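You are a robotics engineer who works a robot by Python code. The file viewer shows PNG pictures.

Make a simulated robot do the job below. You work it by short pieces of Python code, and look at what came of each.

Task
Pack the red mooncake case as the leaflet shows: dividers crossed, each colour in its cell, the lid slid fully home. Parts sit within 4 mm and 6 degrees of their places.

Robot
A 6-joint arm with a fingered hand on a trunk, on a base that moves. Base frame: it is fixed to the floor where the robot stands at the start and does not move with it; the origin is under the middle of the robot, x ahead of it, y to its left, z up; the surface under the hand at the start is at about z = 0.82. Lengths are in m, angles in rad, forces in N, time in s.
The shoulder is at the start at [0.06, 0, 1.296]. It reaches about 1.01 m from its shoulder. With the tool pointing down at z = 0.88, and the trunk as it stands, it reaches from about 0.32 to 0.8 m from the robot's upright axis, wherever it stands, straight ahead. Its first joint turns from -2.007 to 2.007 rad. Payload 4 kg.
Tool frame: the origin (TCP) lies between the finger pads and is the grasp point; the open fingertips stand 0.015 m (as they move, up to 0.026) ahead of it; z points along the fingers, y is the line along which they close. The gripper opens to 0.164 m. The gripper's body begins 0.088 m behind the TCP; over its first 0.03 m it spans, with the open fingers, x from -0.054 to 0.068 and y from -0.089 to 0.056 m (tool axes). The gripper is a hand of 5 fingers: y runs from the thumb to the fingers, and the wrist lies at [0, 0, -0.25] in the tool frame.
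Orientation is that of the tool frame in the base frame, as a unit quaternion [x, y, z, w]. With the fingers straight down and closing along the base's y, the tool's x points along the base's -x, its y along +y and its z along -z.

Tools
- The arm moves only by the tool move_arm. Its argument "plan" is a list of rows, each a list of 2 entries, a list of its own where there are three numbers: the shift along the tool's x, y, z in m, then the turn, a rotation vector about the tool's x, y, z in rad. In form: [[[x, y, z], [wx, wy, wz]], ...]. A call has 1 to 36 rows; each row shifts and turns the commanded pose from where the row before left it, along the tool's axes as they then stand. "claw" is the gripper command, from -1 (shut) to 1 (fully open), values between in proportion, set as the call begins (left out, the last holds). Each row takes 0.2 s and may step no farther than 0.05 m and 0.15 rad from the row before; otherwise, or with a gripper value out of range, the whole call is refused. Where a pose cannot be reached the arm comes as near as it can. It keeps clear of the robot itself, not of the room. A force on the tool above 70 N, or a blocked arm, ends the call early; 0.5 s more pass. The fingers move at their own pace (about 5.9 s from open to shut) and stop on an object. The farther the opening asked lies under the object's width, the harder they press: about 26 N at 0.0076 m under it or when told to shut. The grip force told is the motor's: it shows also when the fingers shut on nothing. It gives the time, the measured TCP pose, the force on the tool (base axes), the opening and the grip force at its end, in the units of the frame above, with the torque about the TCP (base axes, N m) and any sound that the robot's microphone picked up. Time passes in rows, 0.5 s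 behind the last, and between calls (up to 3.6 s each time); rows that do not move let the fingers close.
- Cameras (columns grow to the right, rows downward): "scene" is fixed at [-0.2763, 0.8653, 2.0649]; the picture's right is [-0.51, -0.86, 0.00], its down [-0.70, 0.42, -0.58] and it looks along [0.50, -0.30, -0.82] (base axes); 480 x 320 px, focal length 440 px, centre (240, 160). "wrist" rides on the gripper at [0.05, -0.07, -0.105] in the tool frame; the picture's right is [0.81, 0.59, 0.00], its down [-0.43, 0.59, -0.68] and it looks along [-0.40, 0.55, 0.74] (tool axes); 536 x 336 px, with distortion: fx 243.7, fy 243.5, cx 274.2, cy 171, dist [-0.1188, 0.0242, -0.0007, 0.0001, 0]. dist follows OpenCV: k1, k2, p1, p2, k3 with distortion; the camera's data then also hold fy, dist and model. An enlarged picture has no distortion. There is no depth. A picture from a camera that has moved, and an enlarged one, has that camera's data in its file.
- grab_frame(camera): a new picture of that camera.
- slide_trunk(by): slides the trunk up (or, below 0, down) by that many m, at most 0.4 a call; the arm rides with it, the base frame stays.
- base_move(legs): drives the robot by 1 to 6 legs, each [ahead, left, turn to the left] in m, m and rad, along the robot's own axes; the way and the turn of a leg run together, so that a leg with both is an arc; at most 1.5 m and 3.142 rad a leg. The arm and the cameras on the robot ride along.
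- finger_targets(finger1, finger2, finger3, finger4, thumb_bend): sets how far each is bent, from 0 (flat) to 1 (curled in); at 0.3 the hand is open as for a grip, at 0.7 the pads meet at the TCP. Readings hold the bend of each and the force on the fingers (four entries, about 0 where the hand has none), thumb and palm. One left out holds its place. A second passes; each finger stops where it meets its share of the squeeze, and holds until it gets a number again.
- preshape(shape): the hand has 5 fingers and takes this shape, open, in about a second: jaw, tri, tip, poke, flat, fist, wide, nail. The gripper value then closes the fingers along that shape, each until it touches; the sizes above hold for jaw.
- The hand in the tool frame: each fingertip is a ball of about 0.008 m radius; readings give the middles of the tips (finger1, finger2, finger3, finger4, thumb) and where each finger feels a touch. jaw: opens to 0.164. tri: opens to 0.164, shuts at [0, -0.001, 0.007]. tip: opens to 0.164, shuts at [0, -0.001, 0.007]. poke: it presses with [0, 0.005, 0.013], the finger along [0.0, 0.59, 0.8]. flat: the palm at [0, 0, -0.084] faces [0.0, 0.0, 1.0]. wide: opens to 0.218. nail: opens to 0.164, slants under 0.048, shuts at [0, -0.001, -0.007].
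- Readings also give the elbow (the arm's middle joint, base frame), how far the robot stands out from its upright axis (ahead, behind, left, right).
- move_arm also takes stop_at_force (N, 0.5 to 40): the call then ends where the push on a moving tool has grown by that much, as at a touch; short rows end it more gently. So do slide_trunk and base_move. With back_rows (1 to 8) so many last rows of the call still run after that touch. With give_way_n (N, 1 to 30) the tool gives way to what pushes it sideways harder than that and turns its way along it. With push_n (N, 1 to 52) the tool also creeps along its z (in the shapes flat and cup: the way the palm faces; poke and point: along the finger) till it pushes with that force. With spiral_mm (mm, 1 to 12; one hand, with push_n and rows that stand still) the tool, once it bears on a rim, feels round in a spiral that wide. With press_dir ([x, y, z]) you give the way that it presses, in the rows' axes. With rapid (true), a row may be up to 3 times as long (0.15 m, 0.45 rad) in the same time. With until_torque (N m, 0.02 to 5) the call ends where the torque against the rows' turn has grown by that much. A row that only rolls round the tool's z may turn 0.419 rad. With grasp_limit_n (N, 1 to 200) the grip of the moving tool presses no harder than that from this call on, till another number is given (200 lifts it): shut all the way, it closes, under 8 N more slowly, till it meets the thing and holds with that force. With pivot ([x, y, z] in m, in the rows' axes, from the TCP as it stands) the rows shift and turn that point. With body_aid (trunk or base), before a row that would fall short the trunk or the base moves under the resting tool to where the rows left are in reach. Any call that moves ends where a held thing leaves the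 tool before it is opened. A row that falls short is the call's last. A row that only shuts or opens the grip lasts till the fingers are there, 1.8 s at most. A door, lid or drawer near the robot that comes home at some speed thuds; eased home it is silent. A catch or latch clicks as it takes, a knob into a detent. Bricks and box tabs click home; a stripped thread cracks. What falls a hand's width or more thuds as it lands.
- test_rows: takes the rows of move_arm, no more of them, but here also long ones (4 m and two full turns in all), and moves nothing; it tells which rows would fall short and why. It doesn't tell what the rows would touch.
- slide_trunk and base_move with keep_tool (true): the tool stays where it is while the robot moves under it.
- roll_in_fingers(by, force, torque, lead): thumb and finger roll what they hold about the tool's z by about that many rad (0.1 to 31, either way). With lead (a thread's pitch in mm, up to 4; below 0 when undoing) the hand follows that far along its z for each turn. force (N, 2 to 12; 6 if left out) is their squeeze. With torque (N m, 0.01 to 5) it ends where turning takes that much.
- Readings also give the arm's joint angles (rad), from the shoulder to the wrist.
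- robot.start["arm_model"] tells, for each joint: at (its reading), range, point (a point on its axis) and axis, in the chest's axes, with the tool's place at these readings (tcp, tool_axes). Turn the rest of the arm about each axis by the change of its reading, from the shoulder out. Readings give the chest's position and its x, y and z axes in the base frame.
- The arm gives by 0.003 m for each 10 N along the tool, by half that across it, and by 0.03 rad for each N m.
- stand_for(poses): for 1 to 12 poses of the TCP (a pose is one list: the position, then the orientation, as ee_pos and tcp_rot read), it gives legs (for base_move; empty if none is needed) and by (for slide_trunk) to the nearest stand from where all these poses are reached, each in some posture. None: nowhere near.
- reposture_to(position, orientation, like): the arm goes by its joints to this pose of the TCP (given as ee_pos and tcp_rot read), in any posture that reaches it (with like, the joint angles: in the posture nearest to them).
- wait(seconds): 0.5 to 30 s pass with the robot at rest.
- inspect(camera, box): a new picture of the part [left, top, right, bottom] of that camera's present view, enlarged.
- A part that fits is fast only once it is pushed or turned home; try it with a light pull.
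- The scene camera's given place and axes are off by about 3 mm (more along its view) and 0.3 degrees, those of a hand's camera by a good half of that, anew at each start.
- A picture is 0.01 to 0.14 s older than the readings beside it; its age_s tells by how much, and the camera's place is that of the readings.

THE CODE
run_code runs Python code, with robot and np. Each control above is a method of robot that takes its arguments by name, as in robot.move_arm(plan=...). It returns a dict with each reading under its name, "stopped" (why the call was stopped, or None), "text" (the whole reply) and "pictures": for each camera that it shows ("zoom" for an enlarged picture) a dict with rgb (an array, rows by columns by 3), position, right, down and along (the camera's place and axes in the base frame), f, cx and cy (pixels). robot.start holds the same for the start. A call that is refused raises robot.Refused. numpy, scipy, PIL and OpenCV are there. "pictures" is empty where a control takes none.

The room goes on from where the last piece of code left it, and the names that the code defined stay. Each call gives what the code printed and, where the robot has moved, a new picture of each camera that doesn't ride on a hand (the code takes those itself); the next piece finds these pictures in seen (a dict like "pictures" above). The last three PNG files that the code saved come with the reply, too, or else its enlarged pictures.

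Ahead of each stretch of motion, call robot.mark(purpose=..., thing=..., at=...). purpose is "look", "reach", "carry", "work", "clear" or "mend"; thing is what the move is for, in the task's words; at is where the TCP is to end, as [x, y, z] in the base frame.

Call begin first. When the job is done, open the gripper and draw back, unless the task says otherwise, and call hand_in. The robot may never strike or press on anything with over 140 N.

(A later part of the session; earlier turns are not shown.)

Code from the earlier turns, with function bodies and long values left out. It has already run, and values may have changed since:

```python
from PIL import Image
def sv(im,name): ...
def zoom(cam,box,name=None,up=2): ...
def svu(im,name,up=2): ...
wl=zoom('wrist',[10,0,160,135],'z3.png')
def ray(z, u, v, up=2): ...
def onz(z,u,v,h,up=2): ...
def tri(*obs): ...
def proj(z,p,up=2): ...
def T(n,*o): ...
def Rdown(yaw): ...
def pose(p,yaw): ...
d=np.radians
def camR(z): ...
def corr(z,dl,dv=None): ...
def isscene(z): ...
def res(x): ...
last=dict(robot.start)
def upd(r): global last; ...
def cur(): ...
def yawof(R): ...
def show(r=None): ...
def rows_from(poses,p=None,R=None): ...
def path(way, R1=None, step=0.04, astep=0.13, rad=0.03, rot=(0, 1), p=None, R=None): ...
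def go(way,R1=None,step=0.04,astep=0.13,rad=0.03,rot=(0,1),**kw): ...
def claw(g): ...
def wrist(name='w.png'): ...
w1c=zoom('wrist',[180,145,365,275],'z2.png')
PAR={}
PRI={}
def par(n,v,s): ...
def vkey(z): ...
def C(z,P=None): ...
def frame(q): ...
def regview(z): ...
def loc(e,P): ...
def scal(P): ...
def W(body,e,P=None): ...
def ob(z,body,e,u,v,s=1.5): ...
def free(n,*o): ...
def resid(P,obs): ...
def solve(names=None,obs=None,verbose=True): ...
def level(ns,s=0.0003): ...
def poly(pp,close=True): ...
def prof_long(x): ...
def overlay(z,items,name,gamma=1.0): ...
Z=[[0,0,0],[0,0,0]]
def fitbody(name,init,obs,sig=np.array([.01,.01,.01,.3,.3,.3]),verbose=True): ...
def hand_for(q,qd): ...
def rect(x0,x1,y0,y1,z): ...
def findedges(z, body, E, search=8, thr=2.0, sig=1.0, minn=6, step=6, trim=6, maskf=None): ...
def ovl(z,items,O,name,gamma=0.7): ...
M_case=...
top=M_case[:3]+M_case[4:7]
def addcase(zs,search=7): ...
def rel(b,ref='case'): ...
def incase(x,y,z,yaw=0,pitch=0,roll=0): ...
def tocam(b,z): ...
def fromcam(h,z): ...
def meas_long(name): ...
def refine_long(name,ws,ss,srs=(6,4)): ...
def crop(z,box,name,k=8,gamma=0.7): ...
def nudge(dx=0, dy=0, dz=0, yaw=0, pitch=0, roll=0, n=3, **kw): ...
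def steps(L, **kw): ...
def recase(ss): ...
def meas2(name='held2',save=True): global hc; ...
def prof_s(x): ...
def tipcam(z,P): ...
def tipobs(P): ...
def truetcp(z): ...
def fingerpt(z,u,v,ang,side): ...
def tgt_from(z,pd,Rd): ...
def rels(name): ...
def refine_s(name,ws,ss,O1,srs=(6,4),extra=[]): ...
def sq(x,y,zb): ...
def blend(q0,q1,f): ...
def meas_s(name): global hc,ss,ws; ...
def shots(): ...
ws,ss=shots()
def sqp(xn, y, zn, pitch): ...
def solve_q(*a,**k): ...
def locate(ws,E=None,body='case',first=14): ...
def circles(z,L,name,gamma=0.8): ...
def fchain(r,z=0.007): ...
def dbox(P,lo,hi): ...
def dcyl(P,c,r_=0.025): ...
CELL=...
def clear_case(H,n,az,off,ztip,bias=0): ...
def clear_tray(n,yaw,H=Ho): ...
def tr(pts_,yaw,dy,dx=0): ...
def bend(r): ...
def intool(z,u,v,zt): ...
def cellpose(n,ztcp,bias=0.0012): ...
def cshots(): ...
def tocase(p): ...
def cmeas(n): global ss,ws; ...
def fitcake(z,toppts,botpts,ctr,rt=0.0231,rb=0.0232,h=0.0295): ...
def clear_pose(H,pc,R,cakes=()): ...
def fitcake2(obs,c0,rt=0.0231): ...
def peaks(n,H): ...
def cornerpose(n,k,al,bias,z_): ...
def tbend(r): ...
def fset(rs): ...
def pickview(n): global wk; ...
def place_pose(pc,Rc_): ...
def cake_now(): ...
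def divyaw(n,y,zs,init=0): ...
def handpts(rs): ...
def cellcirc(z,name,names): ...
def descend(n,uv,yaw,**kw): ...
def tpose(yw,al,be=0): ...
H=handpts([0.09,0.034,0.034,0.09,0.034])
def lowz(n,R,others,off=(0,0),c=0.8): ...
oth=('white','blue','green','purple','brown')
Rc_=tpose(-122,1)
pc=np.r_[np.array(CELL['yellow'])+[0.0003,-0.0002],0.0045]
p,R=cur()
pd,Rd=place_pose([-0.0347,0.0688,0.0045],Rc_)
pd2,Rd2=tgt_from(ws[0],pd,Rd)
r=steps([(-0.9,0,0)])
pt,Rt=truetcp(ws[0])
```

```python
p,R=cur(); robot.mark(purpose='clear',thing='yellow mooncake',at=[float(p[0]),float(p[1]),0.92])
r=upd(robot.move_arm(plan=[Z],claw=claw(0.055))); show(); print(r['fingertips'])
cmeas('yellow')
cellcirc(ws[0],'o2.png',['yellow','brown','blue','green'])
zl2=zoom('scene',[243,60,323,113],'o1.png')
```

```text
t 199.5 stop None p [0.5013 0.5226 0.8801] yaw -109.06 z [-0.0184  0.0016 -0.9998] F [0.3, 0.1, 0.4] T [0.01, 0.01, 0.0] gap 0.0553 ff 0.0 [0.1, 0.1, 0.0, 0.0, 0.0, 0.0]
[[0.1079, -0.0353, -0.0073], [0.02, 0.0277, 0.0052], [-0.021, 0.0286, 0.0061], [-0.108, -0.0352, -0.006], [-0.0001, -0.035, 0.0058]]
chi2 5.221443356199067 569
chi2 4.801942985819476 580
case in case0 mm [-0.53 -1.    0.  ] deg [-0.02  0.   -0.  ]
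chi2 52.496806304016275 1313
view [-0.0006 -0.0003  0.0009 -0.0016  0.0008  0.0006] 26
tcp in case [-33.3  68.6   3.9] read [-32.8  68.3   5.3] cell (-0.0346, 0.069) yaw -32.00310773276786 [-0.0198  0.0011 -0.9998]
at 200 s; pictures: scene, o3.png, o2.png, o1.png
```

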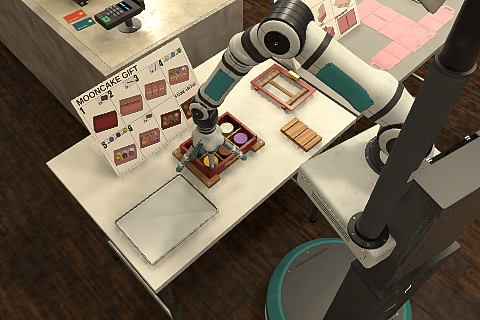

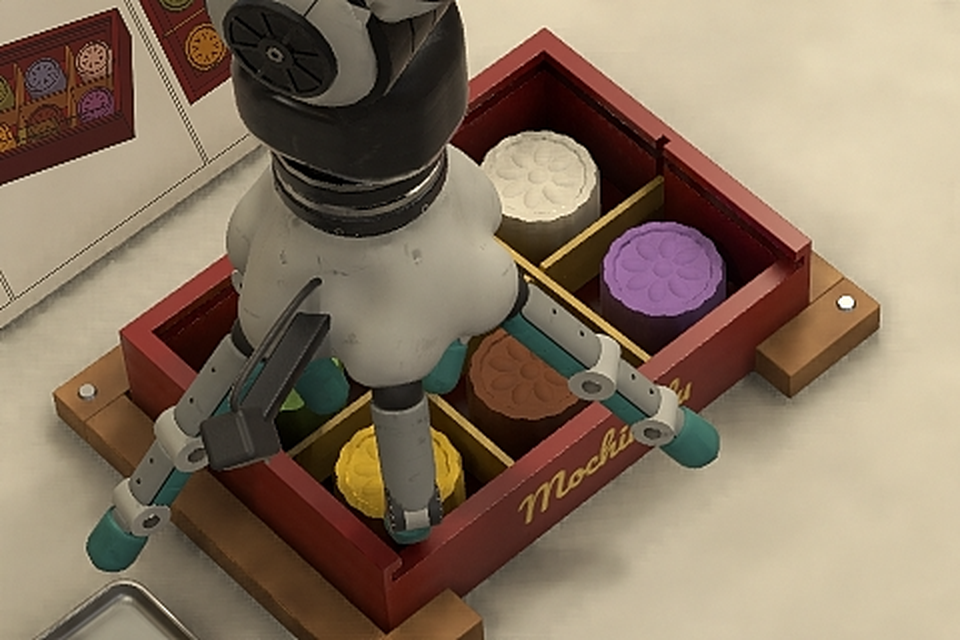

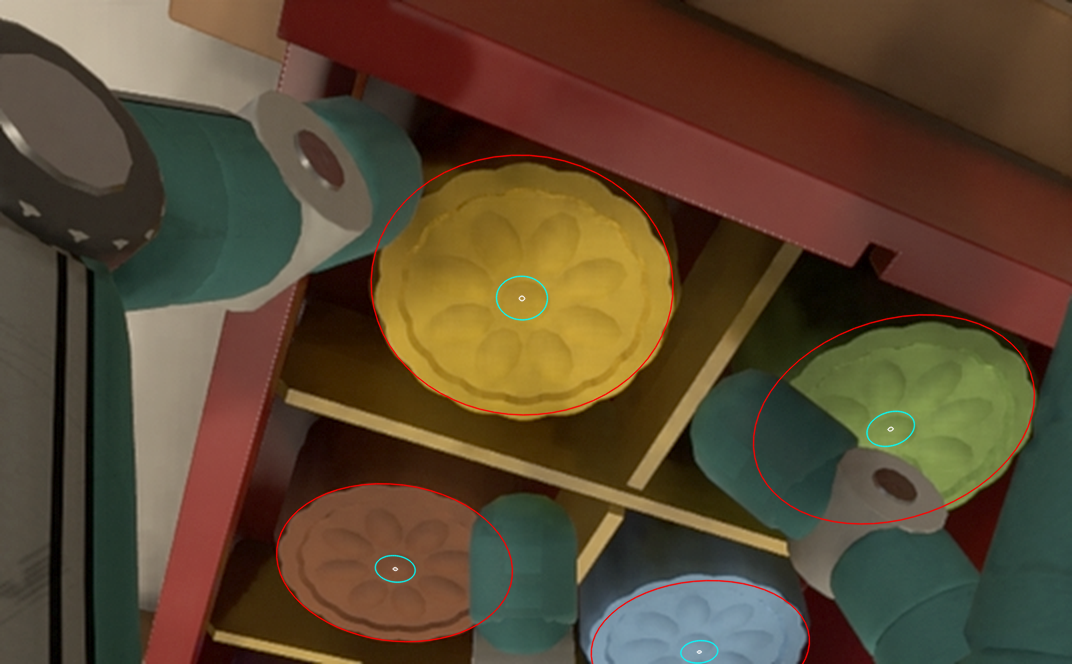

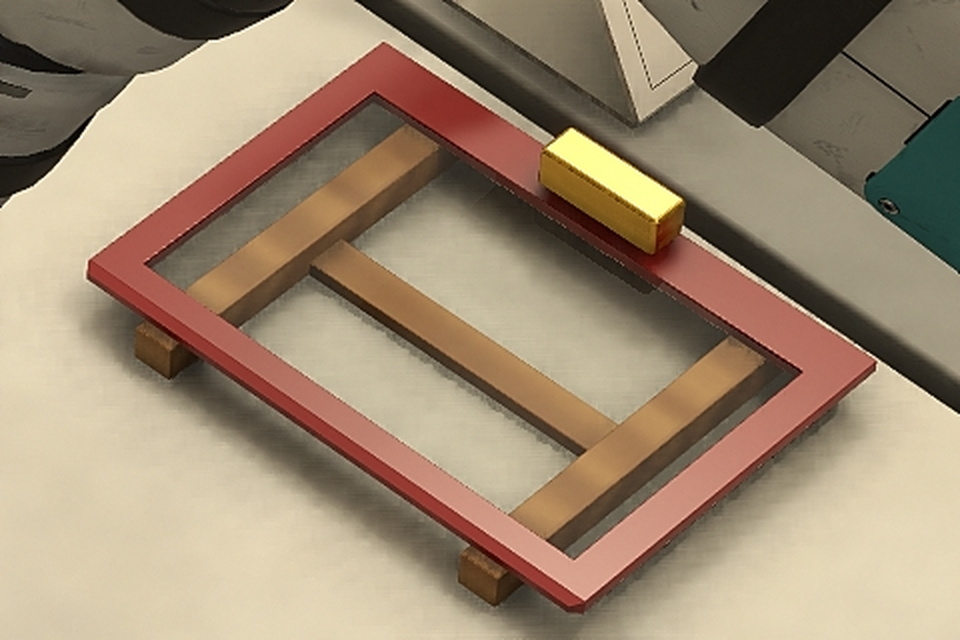

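```python
print(top, M_case[8:])
zoom('scene',[135,105,215,158],'o1.png')
crop(zl2,[500,90,740,290],'o2.png',k=8,gamma=0.9)
crop(zl2,[440,480,700,640],'o3.png',k=8,gamma=0.8)
```

```text
[('(-a,b,0)', '(a,b,0)'), ('(a,b,0)', '(a,-b,0)'), ('(a,-b,0)', '(-a,-b,0)'), ('(-a,wb-b,0)', '(a-wa,wb-b,0)'), ('(a-wa,wb-b,0)', '(a-wa,b-wb,0)'), ('(a-wa,b-wb,0)', '(-a,b-wb,0)')] [('(-a,wb-b,-g2)', '(-a,b-wb,-g2)'), ('(wa-a,wb-b,-g2)', '(wa-a,b-wb,-g2)')]
at 200 s; pictures: o1.png, o2.png, o3.png
```

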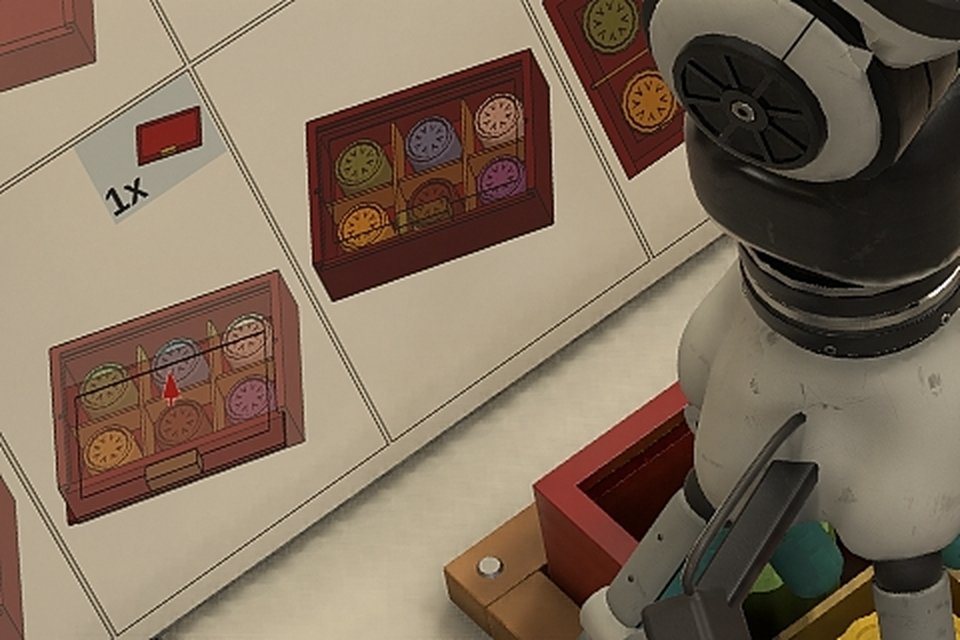

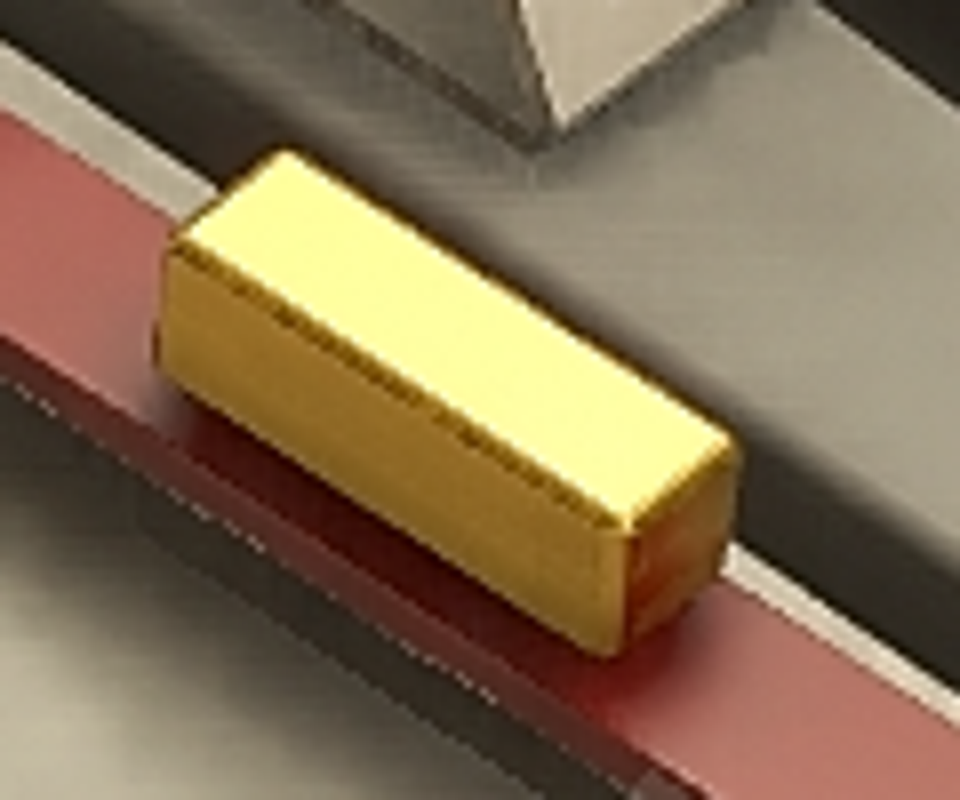

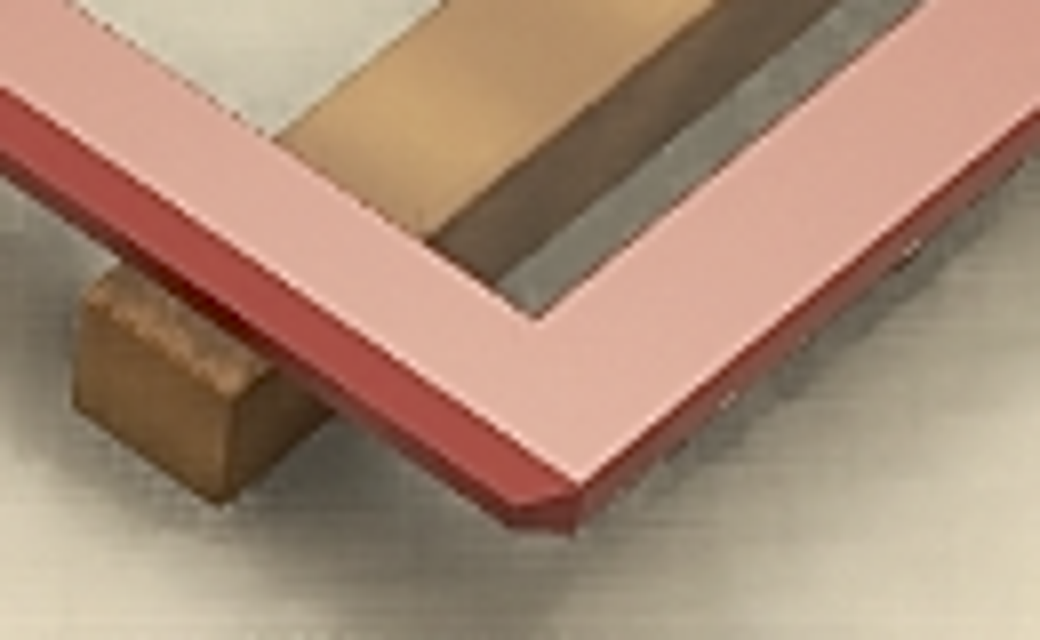

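```python
for n,v,s in (('lw',.106,.004),('ll',.141,.005),('lb',.005,.002),('lt',.004,.001),('lc',.003,.002),('lz',.0012,.0007),('x0',.022,.005),('x1',.133,.005),('ww',.0915,.004),('k0',.004,.004),('k1',.019,.004),('kw',.025,.005),('kh',.018,.005)): par(n,v,s)
par('lid',[0.696,0.036,0.8378,d(104.7),0,0],np.array([.01,.01,.0004,.05,.002,.002]))
pts_l=[('(0,-lw,0)',385,42),('(0,lw,0)',876,363),('(ll,lw,0)',585,601),('(ll,-lw,0)',88,261),('(x0,-ww,0)',375,93),('(x0,ww,0)',803,370),('(x1,ww,0)',574,560),('(x1,-ww,0)',143,264),
('(k0,-kw,kh)',571,126),('(k0,kw,kh)',685.5,199),('(k1,kw,kh)',656,222),('(k1,-kw,kh)',541,150),('(k1,-kw,0)',538,181),('(k1,kw,0)',652,256),('(k0,kw,0)',681,233),
('(ll,lw,-lt)',583,613),('(ll+lb,lw-lc,-lz)',567,606.5),('(ll+lb,lw-lc,lz-lt)',566.5,611),('(0,lw,-lt)',875,370)]
OL=[(zl2,'lid',e,np.array([u,v],float),1.5) for e,u,v in pts_l]
LN=['lid','lw','ll','lb','lt','lc','lz','x0','x1','ww','k0','k1','kw','kh']
solve(LN,OL)
def loop(L): return [(L[i],L[(i+1)%len(L)]) for i in range(len(L))]
E_lt=loop(['(0,-lw,0)','(0,lw,0)','(ll,lw,0)','(ll,-lw,0)']); E_lw=loop(['(x0,-ww,0)','(x0,ww,0)','(x1,ww,0)','(x1,-ww,0)'])
E_lb=loop(['(0,-lw,-lt)','(0,lw,-lt)','(ll,lw,-lt)','(ll+lb,lw-lc,lz-lt)','(ll+lb,lc-lw,lz-lt)','(ll,-lw,-lt)'])
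E_ln=[('(ll,lw,0)','(ll+lb,lw-lc,-lz)'),('(ll+lb,lw-lc,-lz)','(ll+lb,lc-lw,-lz)'),('(ll+lb,lc-lw,-lz)','(ll,-lw,0)')]
E_k=loop(['(k0,-kw,kh)','(k0,kw,kh)','(k1,kw,kh)','(k1,-kw,kh)'])+loop(['(k0,-kw,0)','(k0,kw,0)','(k1,kw,0)','(k1,-kw,0)'])
E_lid=E_lt+E_lw+E_lb+E_ln+E_k
overlay(zl2,[('lid',E_lid)],'o1.png')
for nm,z in (('o2.png',wl),('o3.png',w1c)): overlay(z,[('lid',E_lid)],nm,0.8)
print(last['joint angles'], last['robot x, y, heading'])
```

```text
lid [0.6963 0.0381 0.8378 1.8277 0.0002 0.    ] +- [0.0004 0.0004 0.0004 0.0019 0.0019 0.0018]
lw [0.1059] +- [0.0003]
ll [0.1434] +- [0.0005]
lb [0.0042] +- [0.0005]
lt [0.0046] +- [0.0005]
lc [0.0033] +- [0.0004]
lz [0.0012] +- [0.0004]
x0 [0.02] +- [0.0005]
x1 [0.1323] +- [0.0006]
ww [0.0919] +- [0.0003]
k0 [-0.0001] +- [0.0005]
k1 [0.0146] +- [0.0005]
kw [0.0244] +- [0.0002]
kh [0.0153] +- [0.0004]
chi2 16.715243778483345 38
[-0.595, 0.948, 0.0, 1.705, 0.024, 0.501, 0.899] [-0.0029, 0.2258, -0.01]
at 200 s; pictures: o1.png, o2.png, o3.png
```

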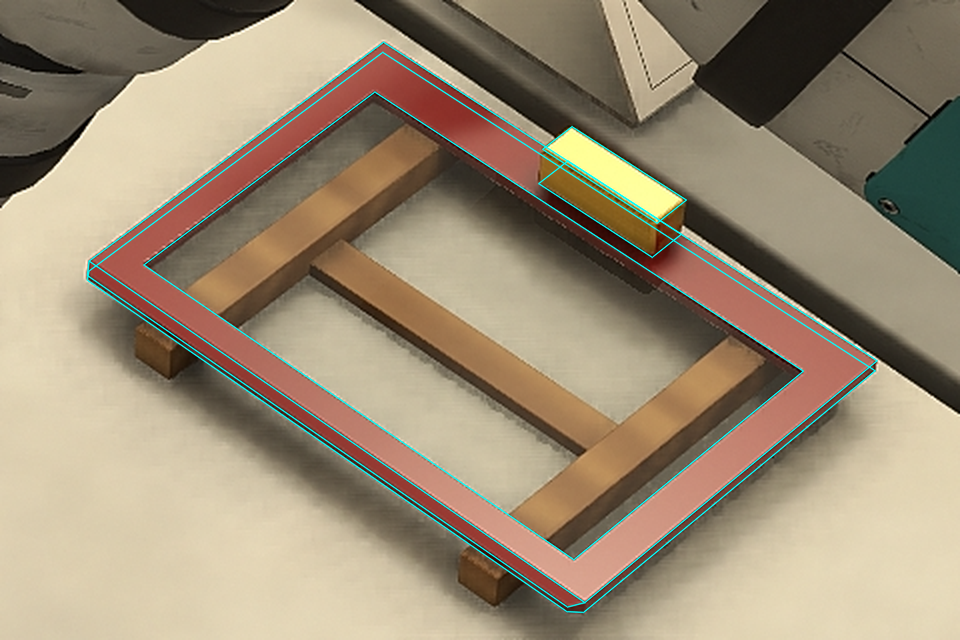

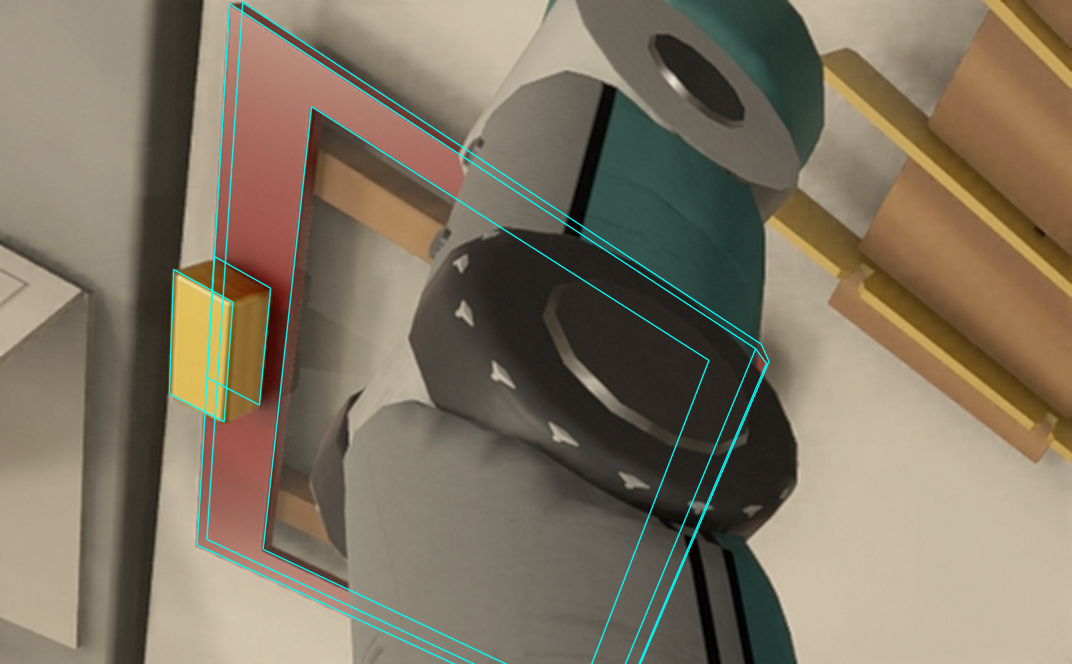

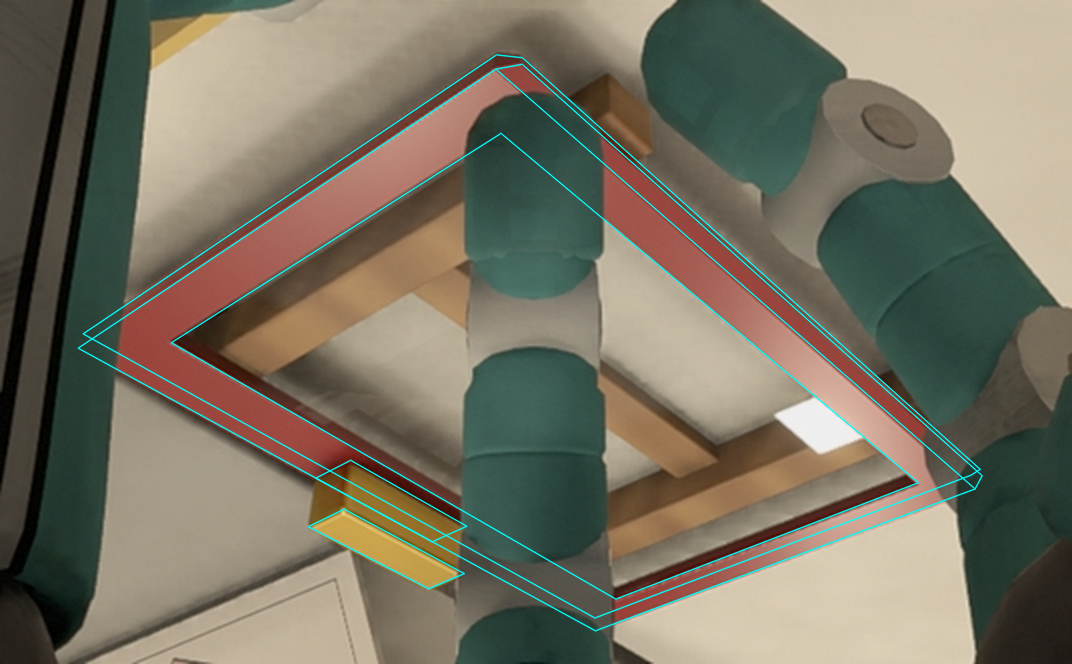

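```python
print(tri((C(zl2),635,125),(C(wl),90,291),(C(w1c),349,552)))
s0=robot.start['pictures']['scene']
im=Image.fromarray(s0['rgb']).crop((240,0,400,120)).resize((960,720),Image.LANCZOS); im.save('o1.png')
z5=zoom('scene',[260,0,380,80],'o2.png')
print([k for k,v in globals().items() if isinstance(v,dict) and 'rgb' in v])
```

```text
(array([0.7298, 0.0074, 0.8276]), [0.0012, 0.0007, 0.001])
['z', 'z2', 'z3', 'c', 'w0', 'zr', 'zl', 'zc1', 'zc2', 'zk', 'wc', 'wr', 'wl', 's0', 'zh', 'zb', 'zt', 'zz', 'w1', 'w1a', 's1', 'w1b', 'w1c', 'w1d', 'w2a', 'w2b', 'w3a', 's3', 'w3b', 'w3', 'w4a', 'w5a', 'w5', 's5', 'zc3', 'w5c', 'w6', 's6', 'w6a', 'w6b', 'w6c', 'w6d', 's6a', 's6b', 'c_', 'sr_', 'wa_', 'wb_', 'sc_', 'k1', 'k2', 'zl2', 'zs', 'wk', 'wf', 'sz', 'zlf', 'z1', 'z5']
at 200 s; pictures: o1.png, o2.png
```

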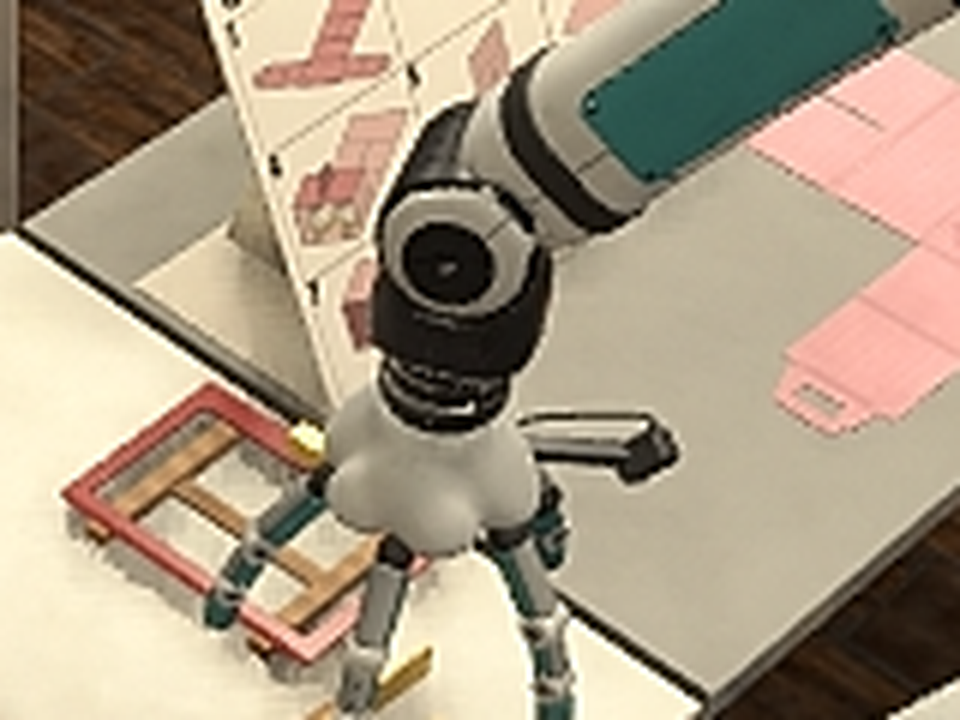

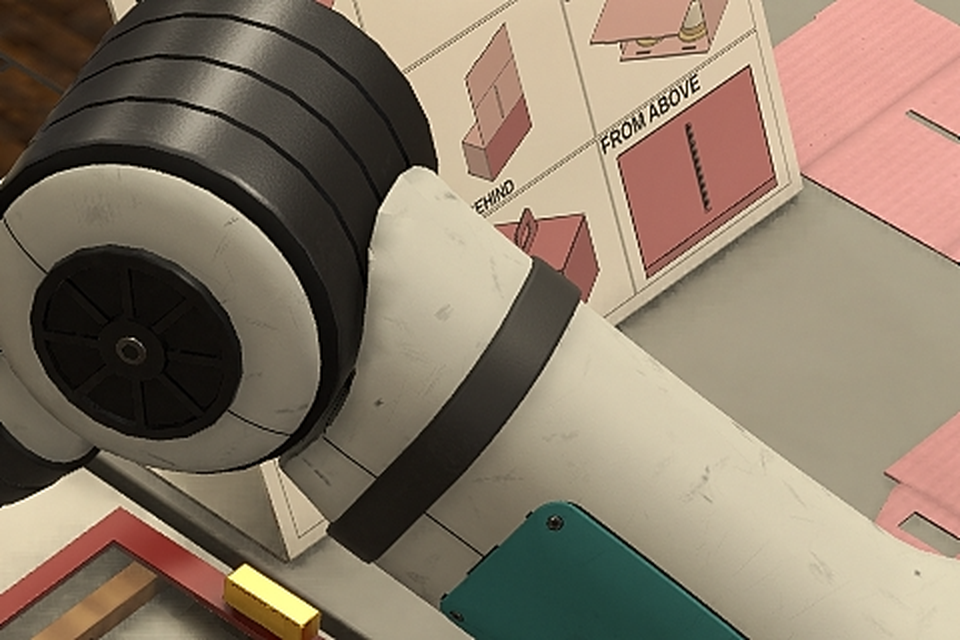

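```python
A_=np.array([0.7298,0.0074,0.8276]); B_=onz(C(z5),803,189,0.8276); eb=(B_-A_)/np.linalg.norm(B_-A_); print(B_,np.degrees(np.arctan2(eb[1],eb[0])))
def onplane(c,u,v,p0,n,up=2):
    o,dr=ray(c,u,v,up); return o+dr*((p0-o)@n)/(dr@n)
for c_,uv in ((C(z5),(88,3)),(C(zl2),(606,0)),(C(wl),(0,241)),(C(w1c),(135,655))):
    T_=onplane(c_,*uv,A_,eb); e=(T_-A_); print(T_,np.degrees(np.arccos(e[2]/np.linalg.norm(e))))
T_=onplane(C(z5),88,3,A_,eb); eu=(T_-A_)/np.linalg.norm(T_-A_); en=np.cross(eu,eb); RL=np.c_[eb,eu,en]; print(RL)
def dleaf(P): return dbox((P-A_)@RL,(0,0,0),(0.4,0.45,0.005))
ol,Rl=frame(PAR['lid'])
Rg=Rl@tpose(-90,-4.5); pg=ol+Rl@[0.0073-0.0005,0,0.0158]; print(pg,yawof(Rg),Rl.T@Rg)
for rs in ([0.04,0.025,0.025,0.04,0.022],[0.07,0.025,0.025,0.07,0.022]):
    Hh=handpts(rs); P=pg+Hh[:,:3]@Rg.T; D=dleaf(P)-Hh[:,3]; print([round(D[Hh[:,4]==k].min()*1000,1) for k in range(5)])
print('axis',[(z_,round(1000*dleaf((pg+Rg@[0,0,-z_])[None])[0])) for z_ in (0.085,0.11,0.135,0.2,0.25,0.3)],'cam',dleaf((pg+Rg@[0.05,-0.07,-0.105])[None]))
p,R=cur(); rows=rows_from(path([[p[0],p[1],0.935],[pg[0]-0.01,pg[1]+0.03,0.93],pg+[0,0,0.028]],Rg,0.035,0.13,0.03,(0.12,0.85))); print(len(rows)); print(robot.test_rows(plan=rows)['text'])
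```

```text
[ 0.8239 -0.4018  0.8276] -77.04644404697433
[0.8838 0.0428 1.07  ] 33.09341116547708
[0.7493 0.0119 0.8695] 25.560683773525888
[0.7009 0.0008 0.8578] 44.48618158811185
[ 0.6604 -0.0086  0.8865] 50.41465359241218
[[ 0.2242  0.5321  0.8165]
 [-0.9746  0.1224  0.1878]
 [-0.      0.8378 -0.546 ]]
[0.6945 0.0447 0.8536] 14.721064374069183 [[-0.      0.9969  0.0785]
 [ 1.      0.      0.    ]
 [-0.      0.0785 -0.9969]]
[np.float64(64.7), np.float64(70.8), np.float64(60.3), np.float64(13.6), np.float64(29.1)]
[np.float64(87.4), np.float64(70.8), np.float64(60.3), np.float64(9.7), np.float64(29.1)]
axis [(0.085, 90), (0.11, 102), (0.135, 114), (0.2, 147), (0.25, 173), (0.3, 200)] cam [0.13]
26
every row is in reach
fingertips at the last pose, as now bent (base frame): [[0.599, -0.016, 0.885], [0.668, 0.068, 0.878], [0.708, 0.079, 0.878], [0.809, 0.039, 0.886], [0.704, 0.013, 0.873]]
at 200 s; pictures: scene
```

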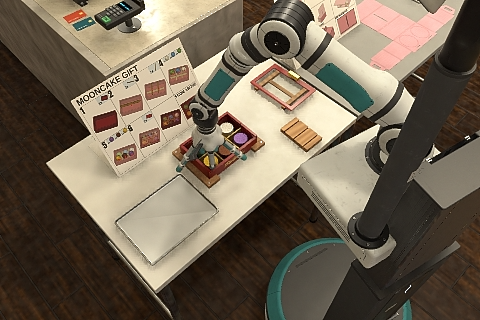

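```python
robot.mark(purpose='reach',thing='lid',at=list(map(float,pg)))
r=fset([0.040,0.026,0.026,0.040,0.023]); print(r['stopped'],r['fingertips'])
p,R=cur()
r=go([[p[0],p[1],0.935],[pg[0]-0.01,pg[1]+0.03,0.93],pg+Rl@[0.003,0,0.030]],Rg,step=0.035,rot=(0.12,0.85),grasp_limit_n=26)
print(r['fingertips'],r['shape'])
def lshots(): return [zoom('wrist',b) for b in ([180,60,370,220],[0,0,300,190],[240,0,536,190],[150,130,400,300],[0,120,180,336],[360,120,536,336])]
wl_=lshots(); regview(wl_[0]); wf=zoom('wrist',[0,0,536,336]); overlay(wf,[('lid',E_lid)],'o1.png',0.8); overlay(wl_[0],[('lid',E_lid)],'o2.png',0.8)
zs=zoom('scene',[175,108,265,180]); cellcirc(zs,'o3.png',list(CELL))
```

```text
None [[0.0888, -0.0279, 0.0076], [0.016, 0.0211, 0.007], [-0.0166, 0.0212, 0.0064], [-0.0886, -0.0275, 0.0076], [0.0001, -0.0251, 0.0059]]
26 rows t 207.3 stop None p [0.6959 0.0485 0.8809] yaw 14.72 z [-0.0224  0.0797 -0.9966] F [-0.5, -0.6, 0.1] T [-0.01, 0.01, 0.0] gap 0.0277 ff 0.0 [0.1, 0.0, 0.0, 0.0, 0.0, 0.0]
[[0.0409, -0.0127, 0.0087], [0.0156, 0.0209, 0.0067], [-0.0151, 0.0214, 0.0072], [-0.0385, -0.0128, 0.0063], [0.0001, -0.0251, 0.0059]] fingers
at 207 s; pictures: scene, o1.png, o2.png, o3.png
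```

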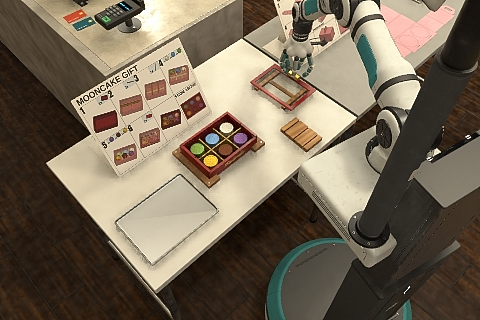

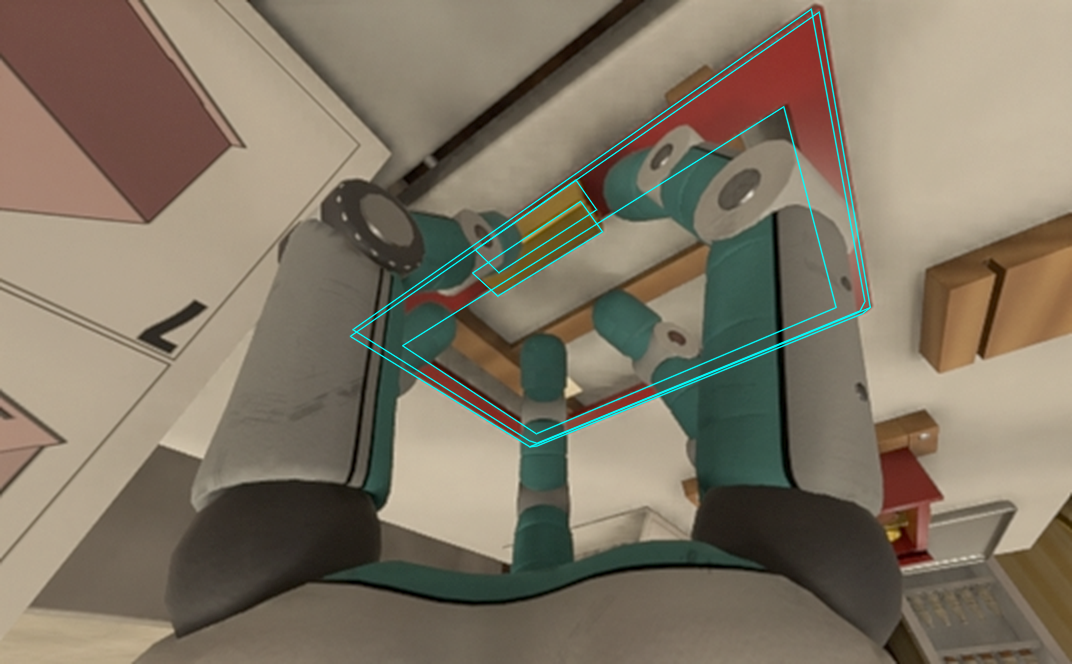

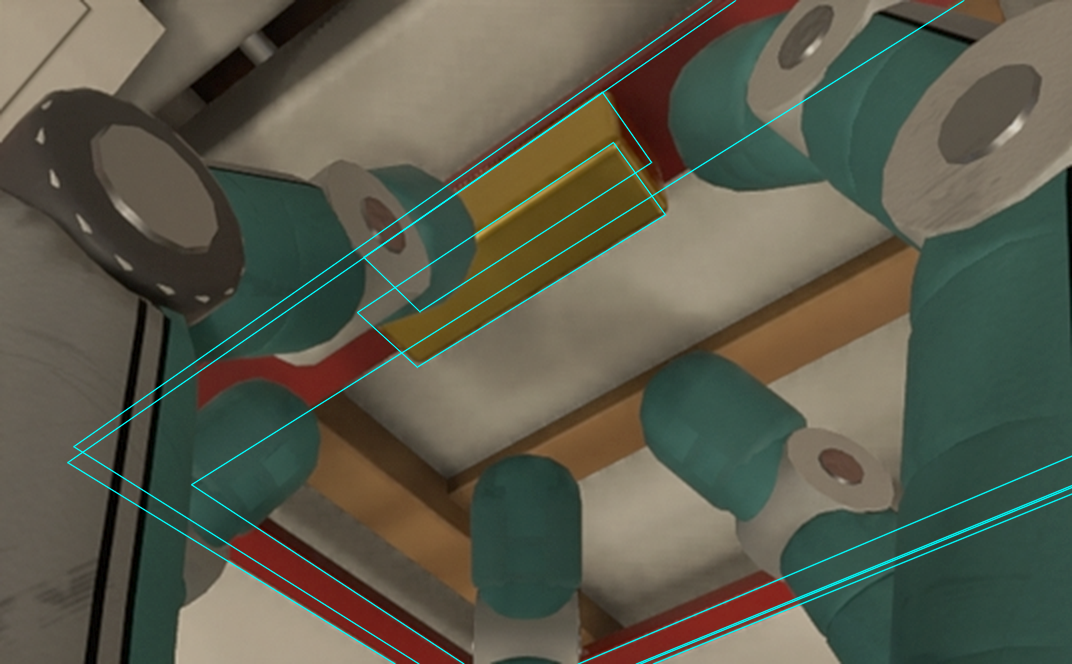

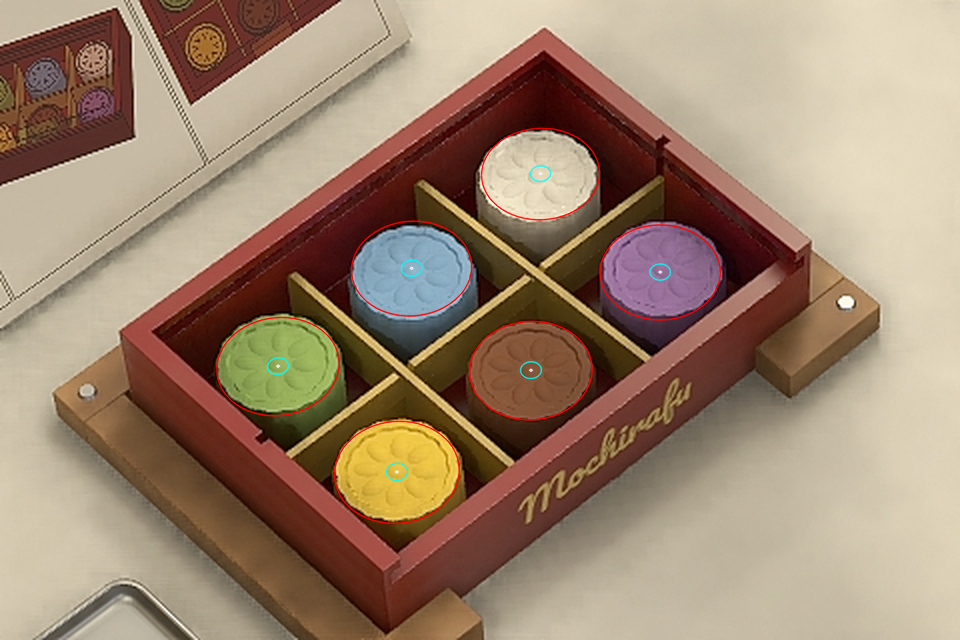

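```python
E_fit=[E_lt[1],E_lt[3],E_lb[0],E_lw[0],E_lw[1],E_ln[1]]+[E_k[2],E_k[3]]
O=locate(wl_,E_fit,'lid',first=10)
Os=findedges(zl2,'lid',E_lt+E_lw+[E_lb[1],E_lb[3],E_k[0],E_k[3]],search=3,minn=8)
solve(LN+[vkey(wl_[0])],O+Os+OL)
ovl(wl_[2],[('lid',E_lid)],O,'o1.png'); ovl(wl_[3],[('lid',E_lid)],O,'o2.png')
z1=zoom('wrist',[330,0,430,63]); overlay(z1,[('lid',E_lid)],'o3.png',0.7)
def tolid(p,b='lid'): o,R=frame(PAR[b]); return (R.T@(p-o)*1000).round(1)
pt,Rt=truetcp(wl_[0]); print(tolid(pt),tolid(cur()[0]),frame(PAR['lid'])[1].T@Rt)
```

```text
chi2 167.5119600380111 829
view [ 0.0006  0.0008 -0.0012  0.0035 -0.0002 -0.0007] 26
lid [ 0.6963  0.0379  0.8379  1.8268 -0.0012  0.0005] +- [0.0002 0.0002 0.0002 0.0007 0.0011 0.001 ]
lw [0.1059] +- [0.0001]
ll [0.1433] +- [0.0002]
lb [0.0045] +- [0.0003]
lt [0.0051] +- [0.0002]
lc [0.0033] +- [0.0004]
lz [0.0014] +- [0.0003]
x0 [0.02] +- [0.0001]
x1 [0.1326] +- [0.0002]
ww [0.0923] +- [0.0001]
k0 [0.0005] +- [0.0002]
k1 [0.0152] +- [0.0002]
kw [0.0242] +- [0.0001]
kh [0.0151] +- [0.0002]
v0.6655_-0.0393_0.9796 [ 0.0005  0.0008 -0.0003  0.0005 -0.0008 -0.0007] +- [0.0002 0.0002 0.0002 0.0009 0.0008 0.0008]
chi2 72.94273577370595 1530
[11.9 -1.5 42.5] [10.4 -2.3 43. ] [[-0.003   0.9966  0.082 ]
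 [ 1.      0.003   0.0007]
 [ 0.0005  0.082  -0.9966]]
at 207 s; pictures: o1.png, o2.png, o3.png
```

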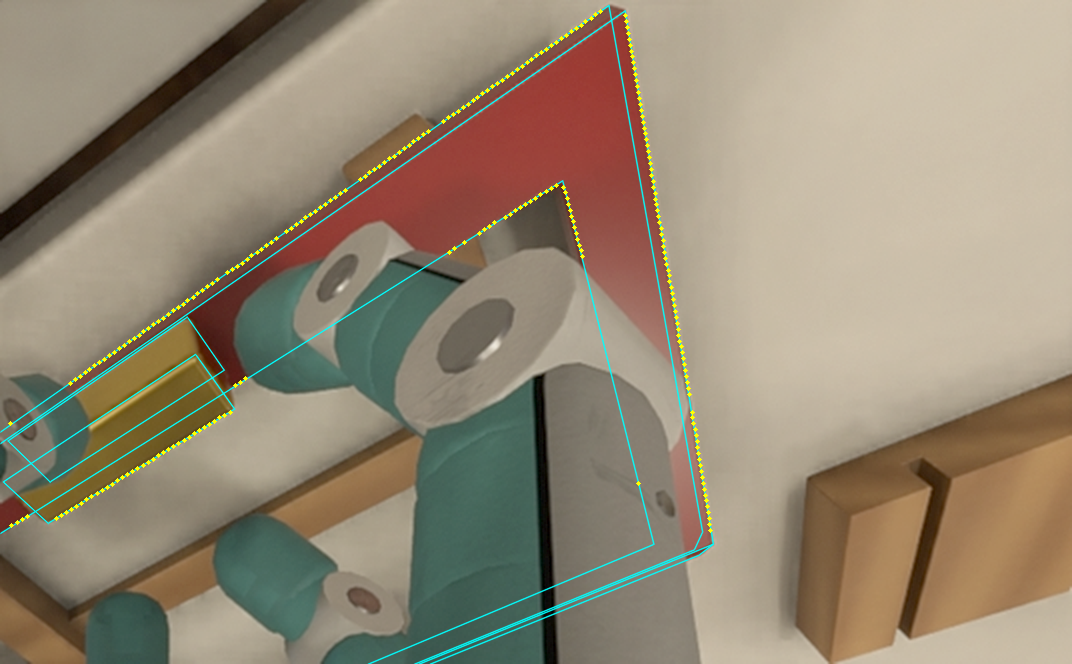

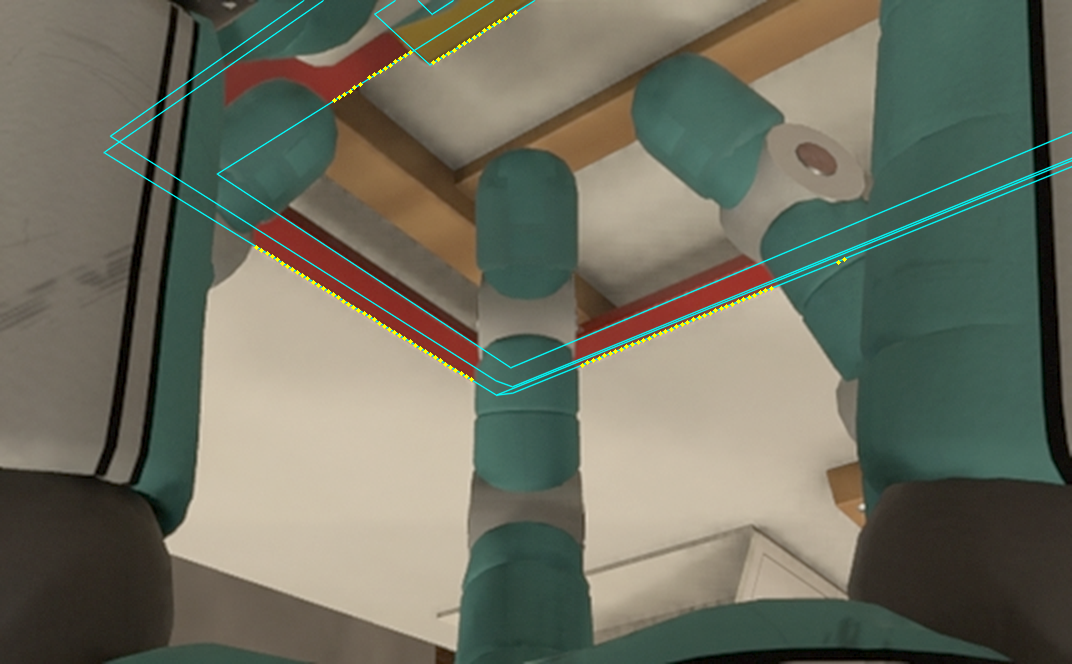

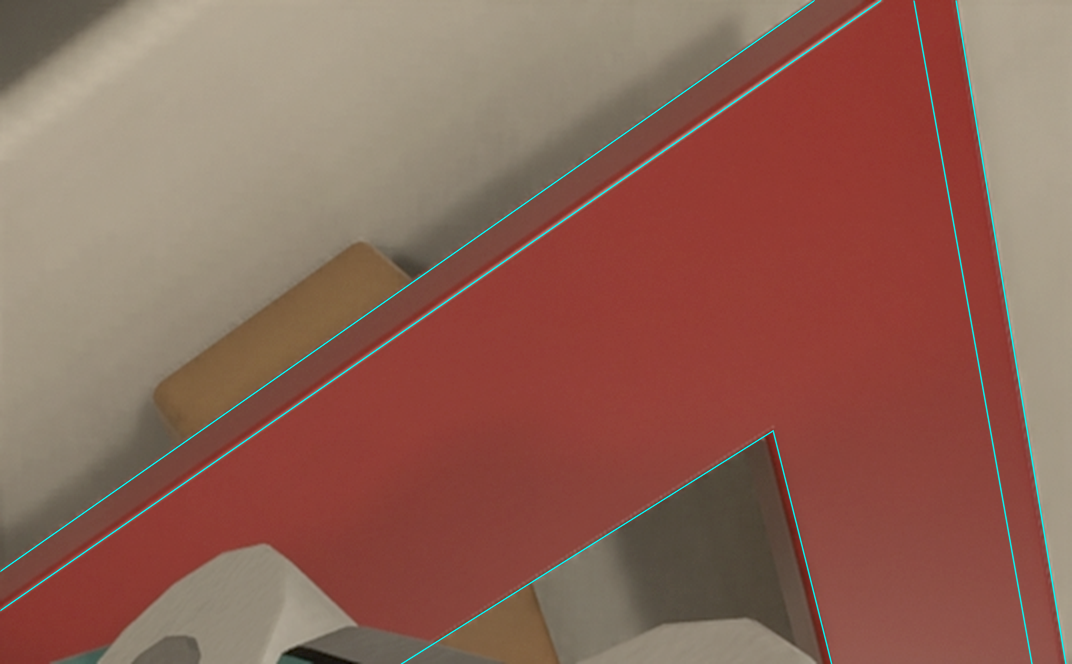

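```python
ol,Rl=frame(PAR['lid']); PAR['lid0']=PAR['lid'].copy()
pd2,Rd2=tgt_from(wl_[0],ol+Rl@[0.0077,-0.0004,0.0162],Rl@tpose(-90,-4.5))
r=go([pd2+[0,0,0.014],pd2],cur()[1],step=0.006,stop_at_force=3)
wl_=lshots(); regview(wl_[0]); O=locate(wl_,E_fit,'lid',first=14)
pt,Rt=truetcp(wl_[0]); print(tolid(pt),tolid(cur()[0]),r['fingertips'])
overlay(wl_[0],[('lid',E_lid)],'o1.png',0.8); zoom('scene',[243,50,333,113],'o2.png')
```

```text
7 rows t 209.2 stop None p [0.6949 0.0446 0.8564] yaw 14.72 z [-0.0204  0.08   -0.9966] F [0.0, -0.3, -0.6] T [-0.01, 0.0, 0.01] gap 0.0257 ff 0.0 [0.0, 0.0, 0.1, 0.0, 0.0, 0.0]
chi2 98.25881901913002 1080
view [ 0.0006  0.0008 -0.0011  0.0028 -0.0021 -0.0018] 31
[ 7.7 -0.3 16.2] [ 6.8 -0.4 18.5] [[0.0391, -0.0135, 0.0059], [0.0156, 0.0209, 0.0067], [-0.0151, 0.0214, 0.0072], [-0.0403, -0.0133, 0.0056], [0.0001, -0.0251, 0.0059]]
at 209 s; pictures: scene, o1.png, o2.png
```

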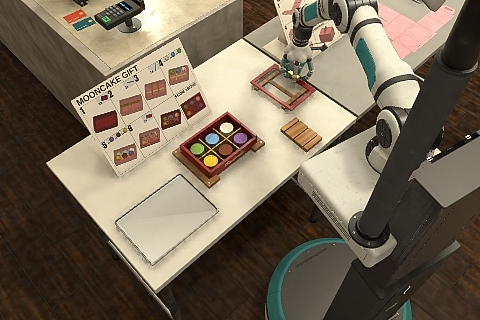

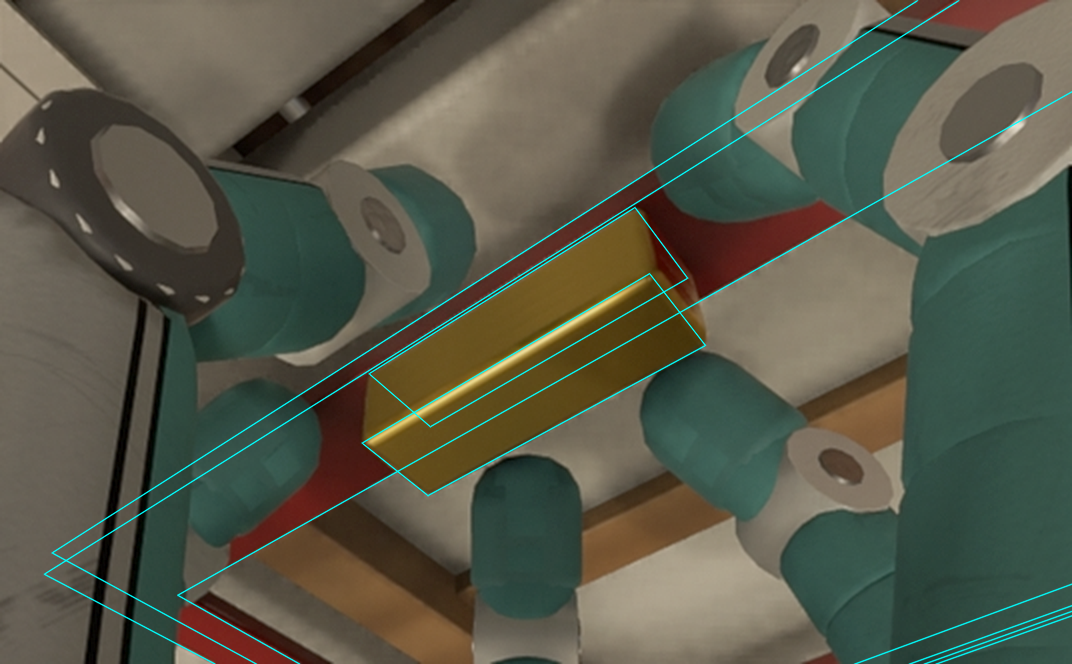

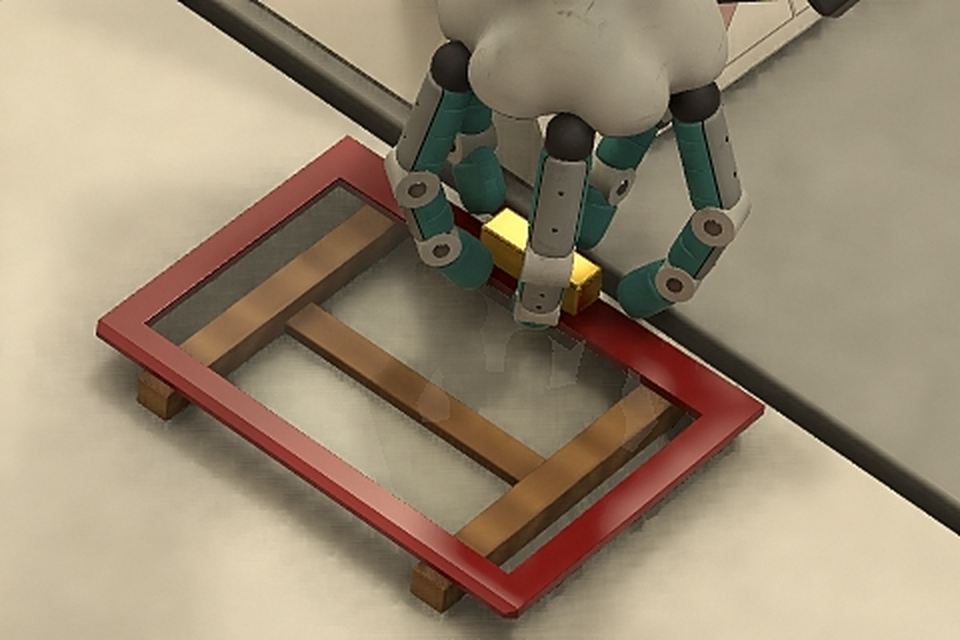

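```python
r=fset([0.0282,0.0125,0.0125,0.0282,0.0100]); show(); print(r['fingertips'],r['bend'])
def lidfit(ws_,first=10,sig=np.array([.005]*3+[.05]*3),extra=[]):
    regview(ws_[0]); PRI['lid']=(PAR['lid'].copy(),sig)
    for sr in (first,6,4):
        O=list(extra)
        for z in ws_: O+=findedges(z,'lid',E_fit,search=sr,minn=10)
        (solve if sr==4 else solve_q)(['lid'],O,False)
    return O
v_=PAR[vkey(wl_[0])].copy(); wl_=lshots(); regview(wl_[0]); PAR[vkey(wl_[0])]=v_
O=lidfit(wl_); rel('lid','lid0')
overlay(wl_[0],[('lid',E_lid)],'o1.png',0.8); zoom('scene',[243,50,333,113],'o2.png')
```

```text
t 210.4 stop None p [0.6949 0.0431 0.8557] yaw 14.73 z [-0.0184  0.0802 -0.9966] F [0.0, -0.8, 3.6] T [-0.01, -0.04, 0.02] gap 0.0153 ff 20.3 [7.2, 6.4, 6.6, 8.5, 11.9, 0.1]
    touch: [[0.026, -0.0063, 0.0089], [0.0094, 0.0097, 0.0074], [-0.0087, 0.0087, 0.0076], [-0.0242, -0.0075, 0.0098], [-0.0005, -0.0071, 0.0084]]
[[0.0306, -0.0088, 0.008], [0.0093, 0.015, 0.0081], [-0.0087, 0.0147, 0.008], [-0.0297, -0.0085, 0.0086], [-0.0005, -0.0118, 0.0076]] [0.58, 0.64, 0.65, 0.58, 0.7]
chi2 65.013451832764 865
lid in lid0 mm [ 0.65 -0.82 -0.71] deg [-0.12  0.07  0.01]
at 210 s; pictures: scene, o1.png, o2.png
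```

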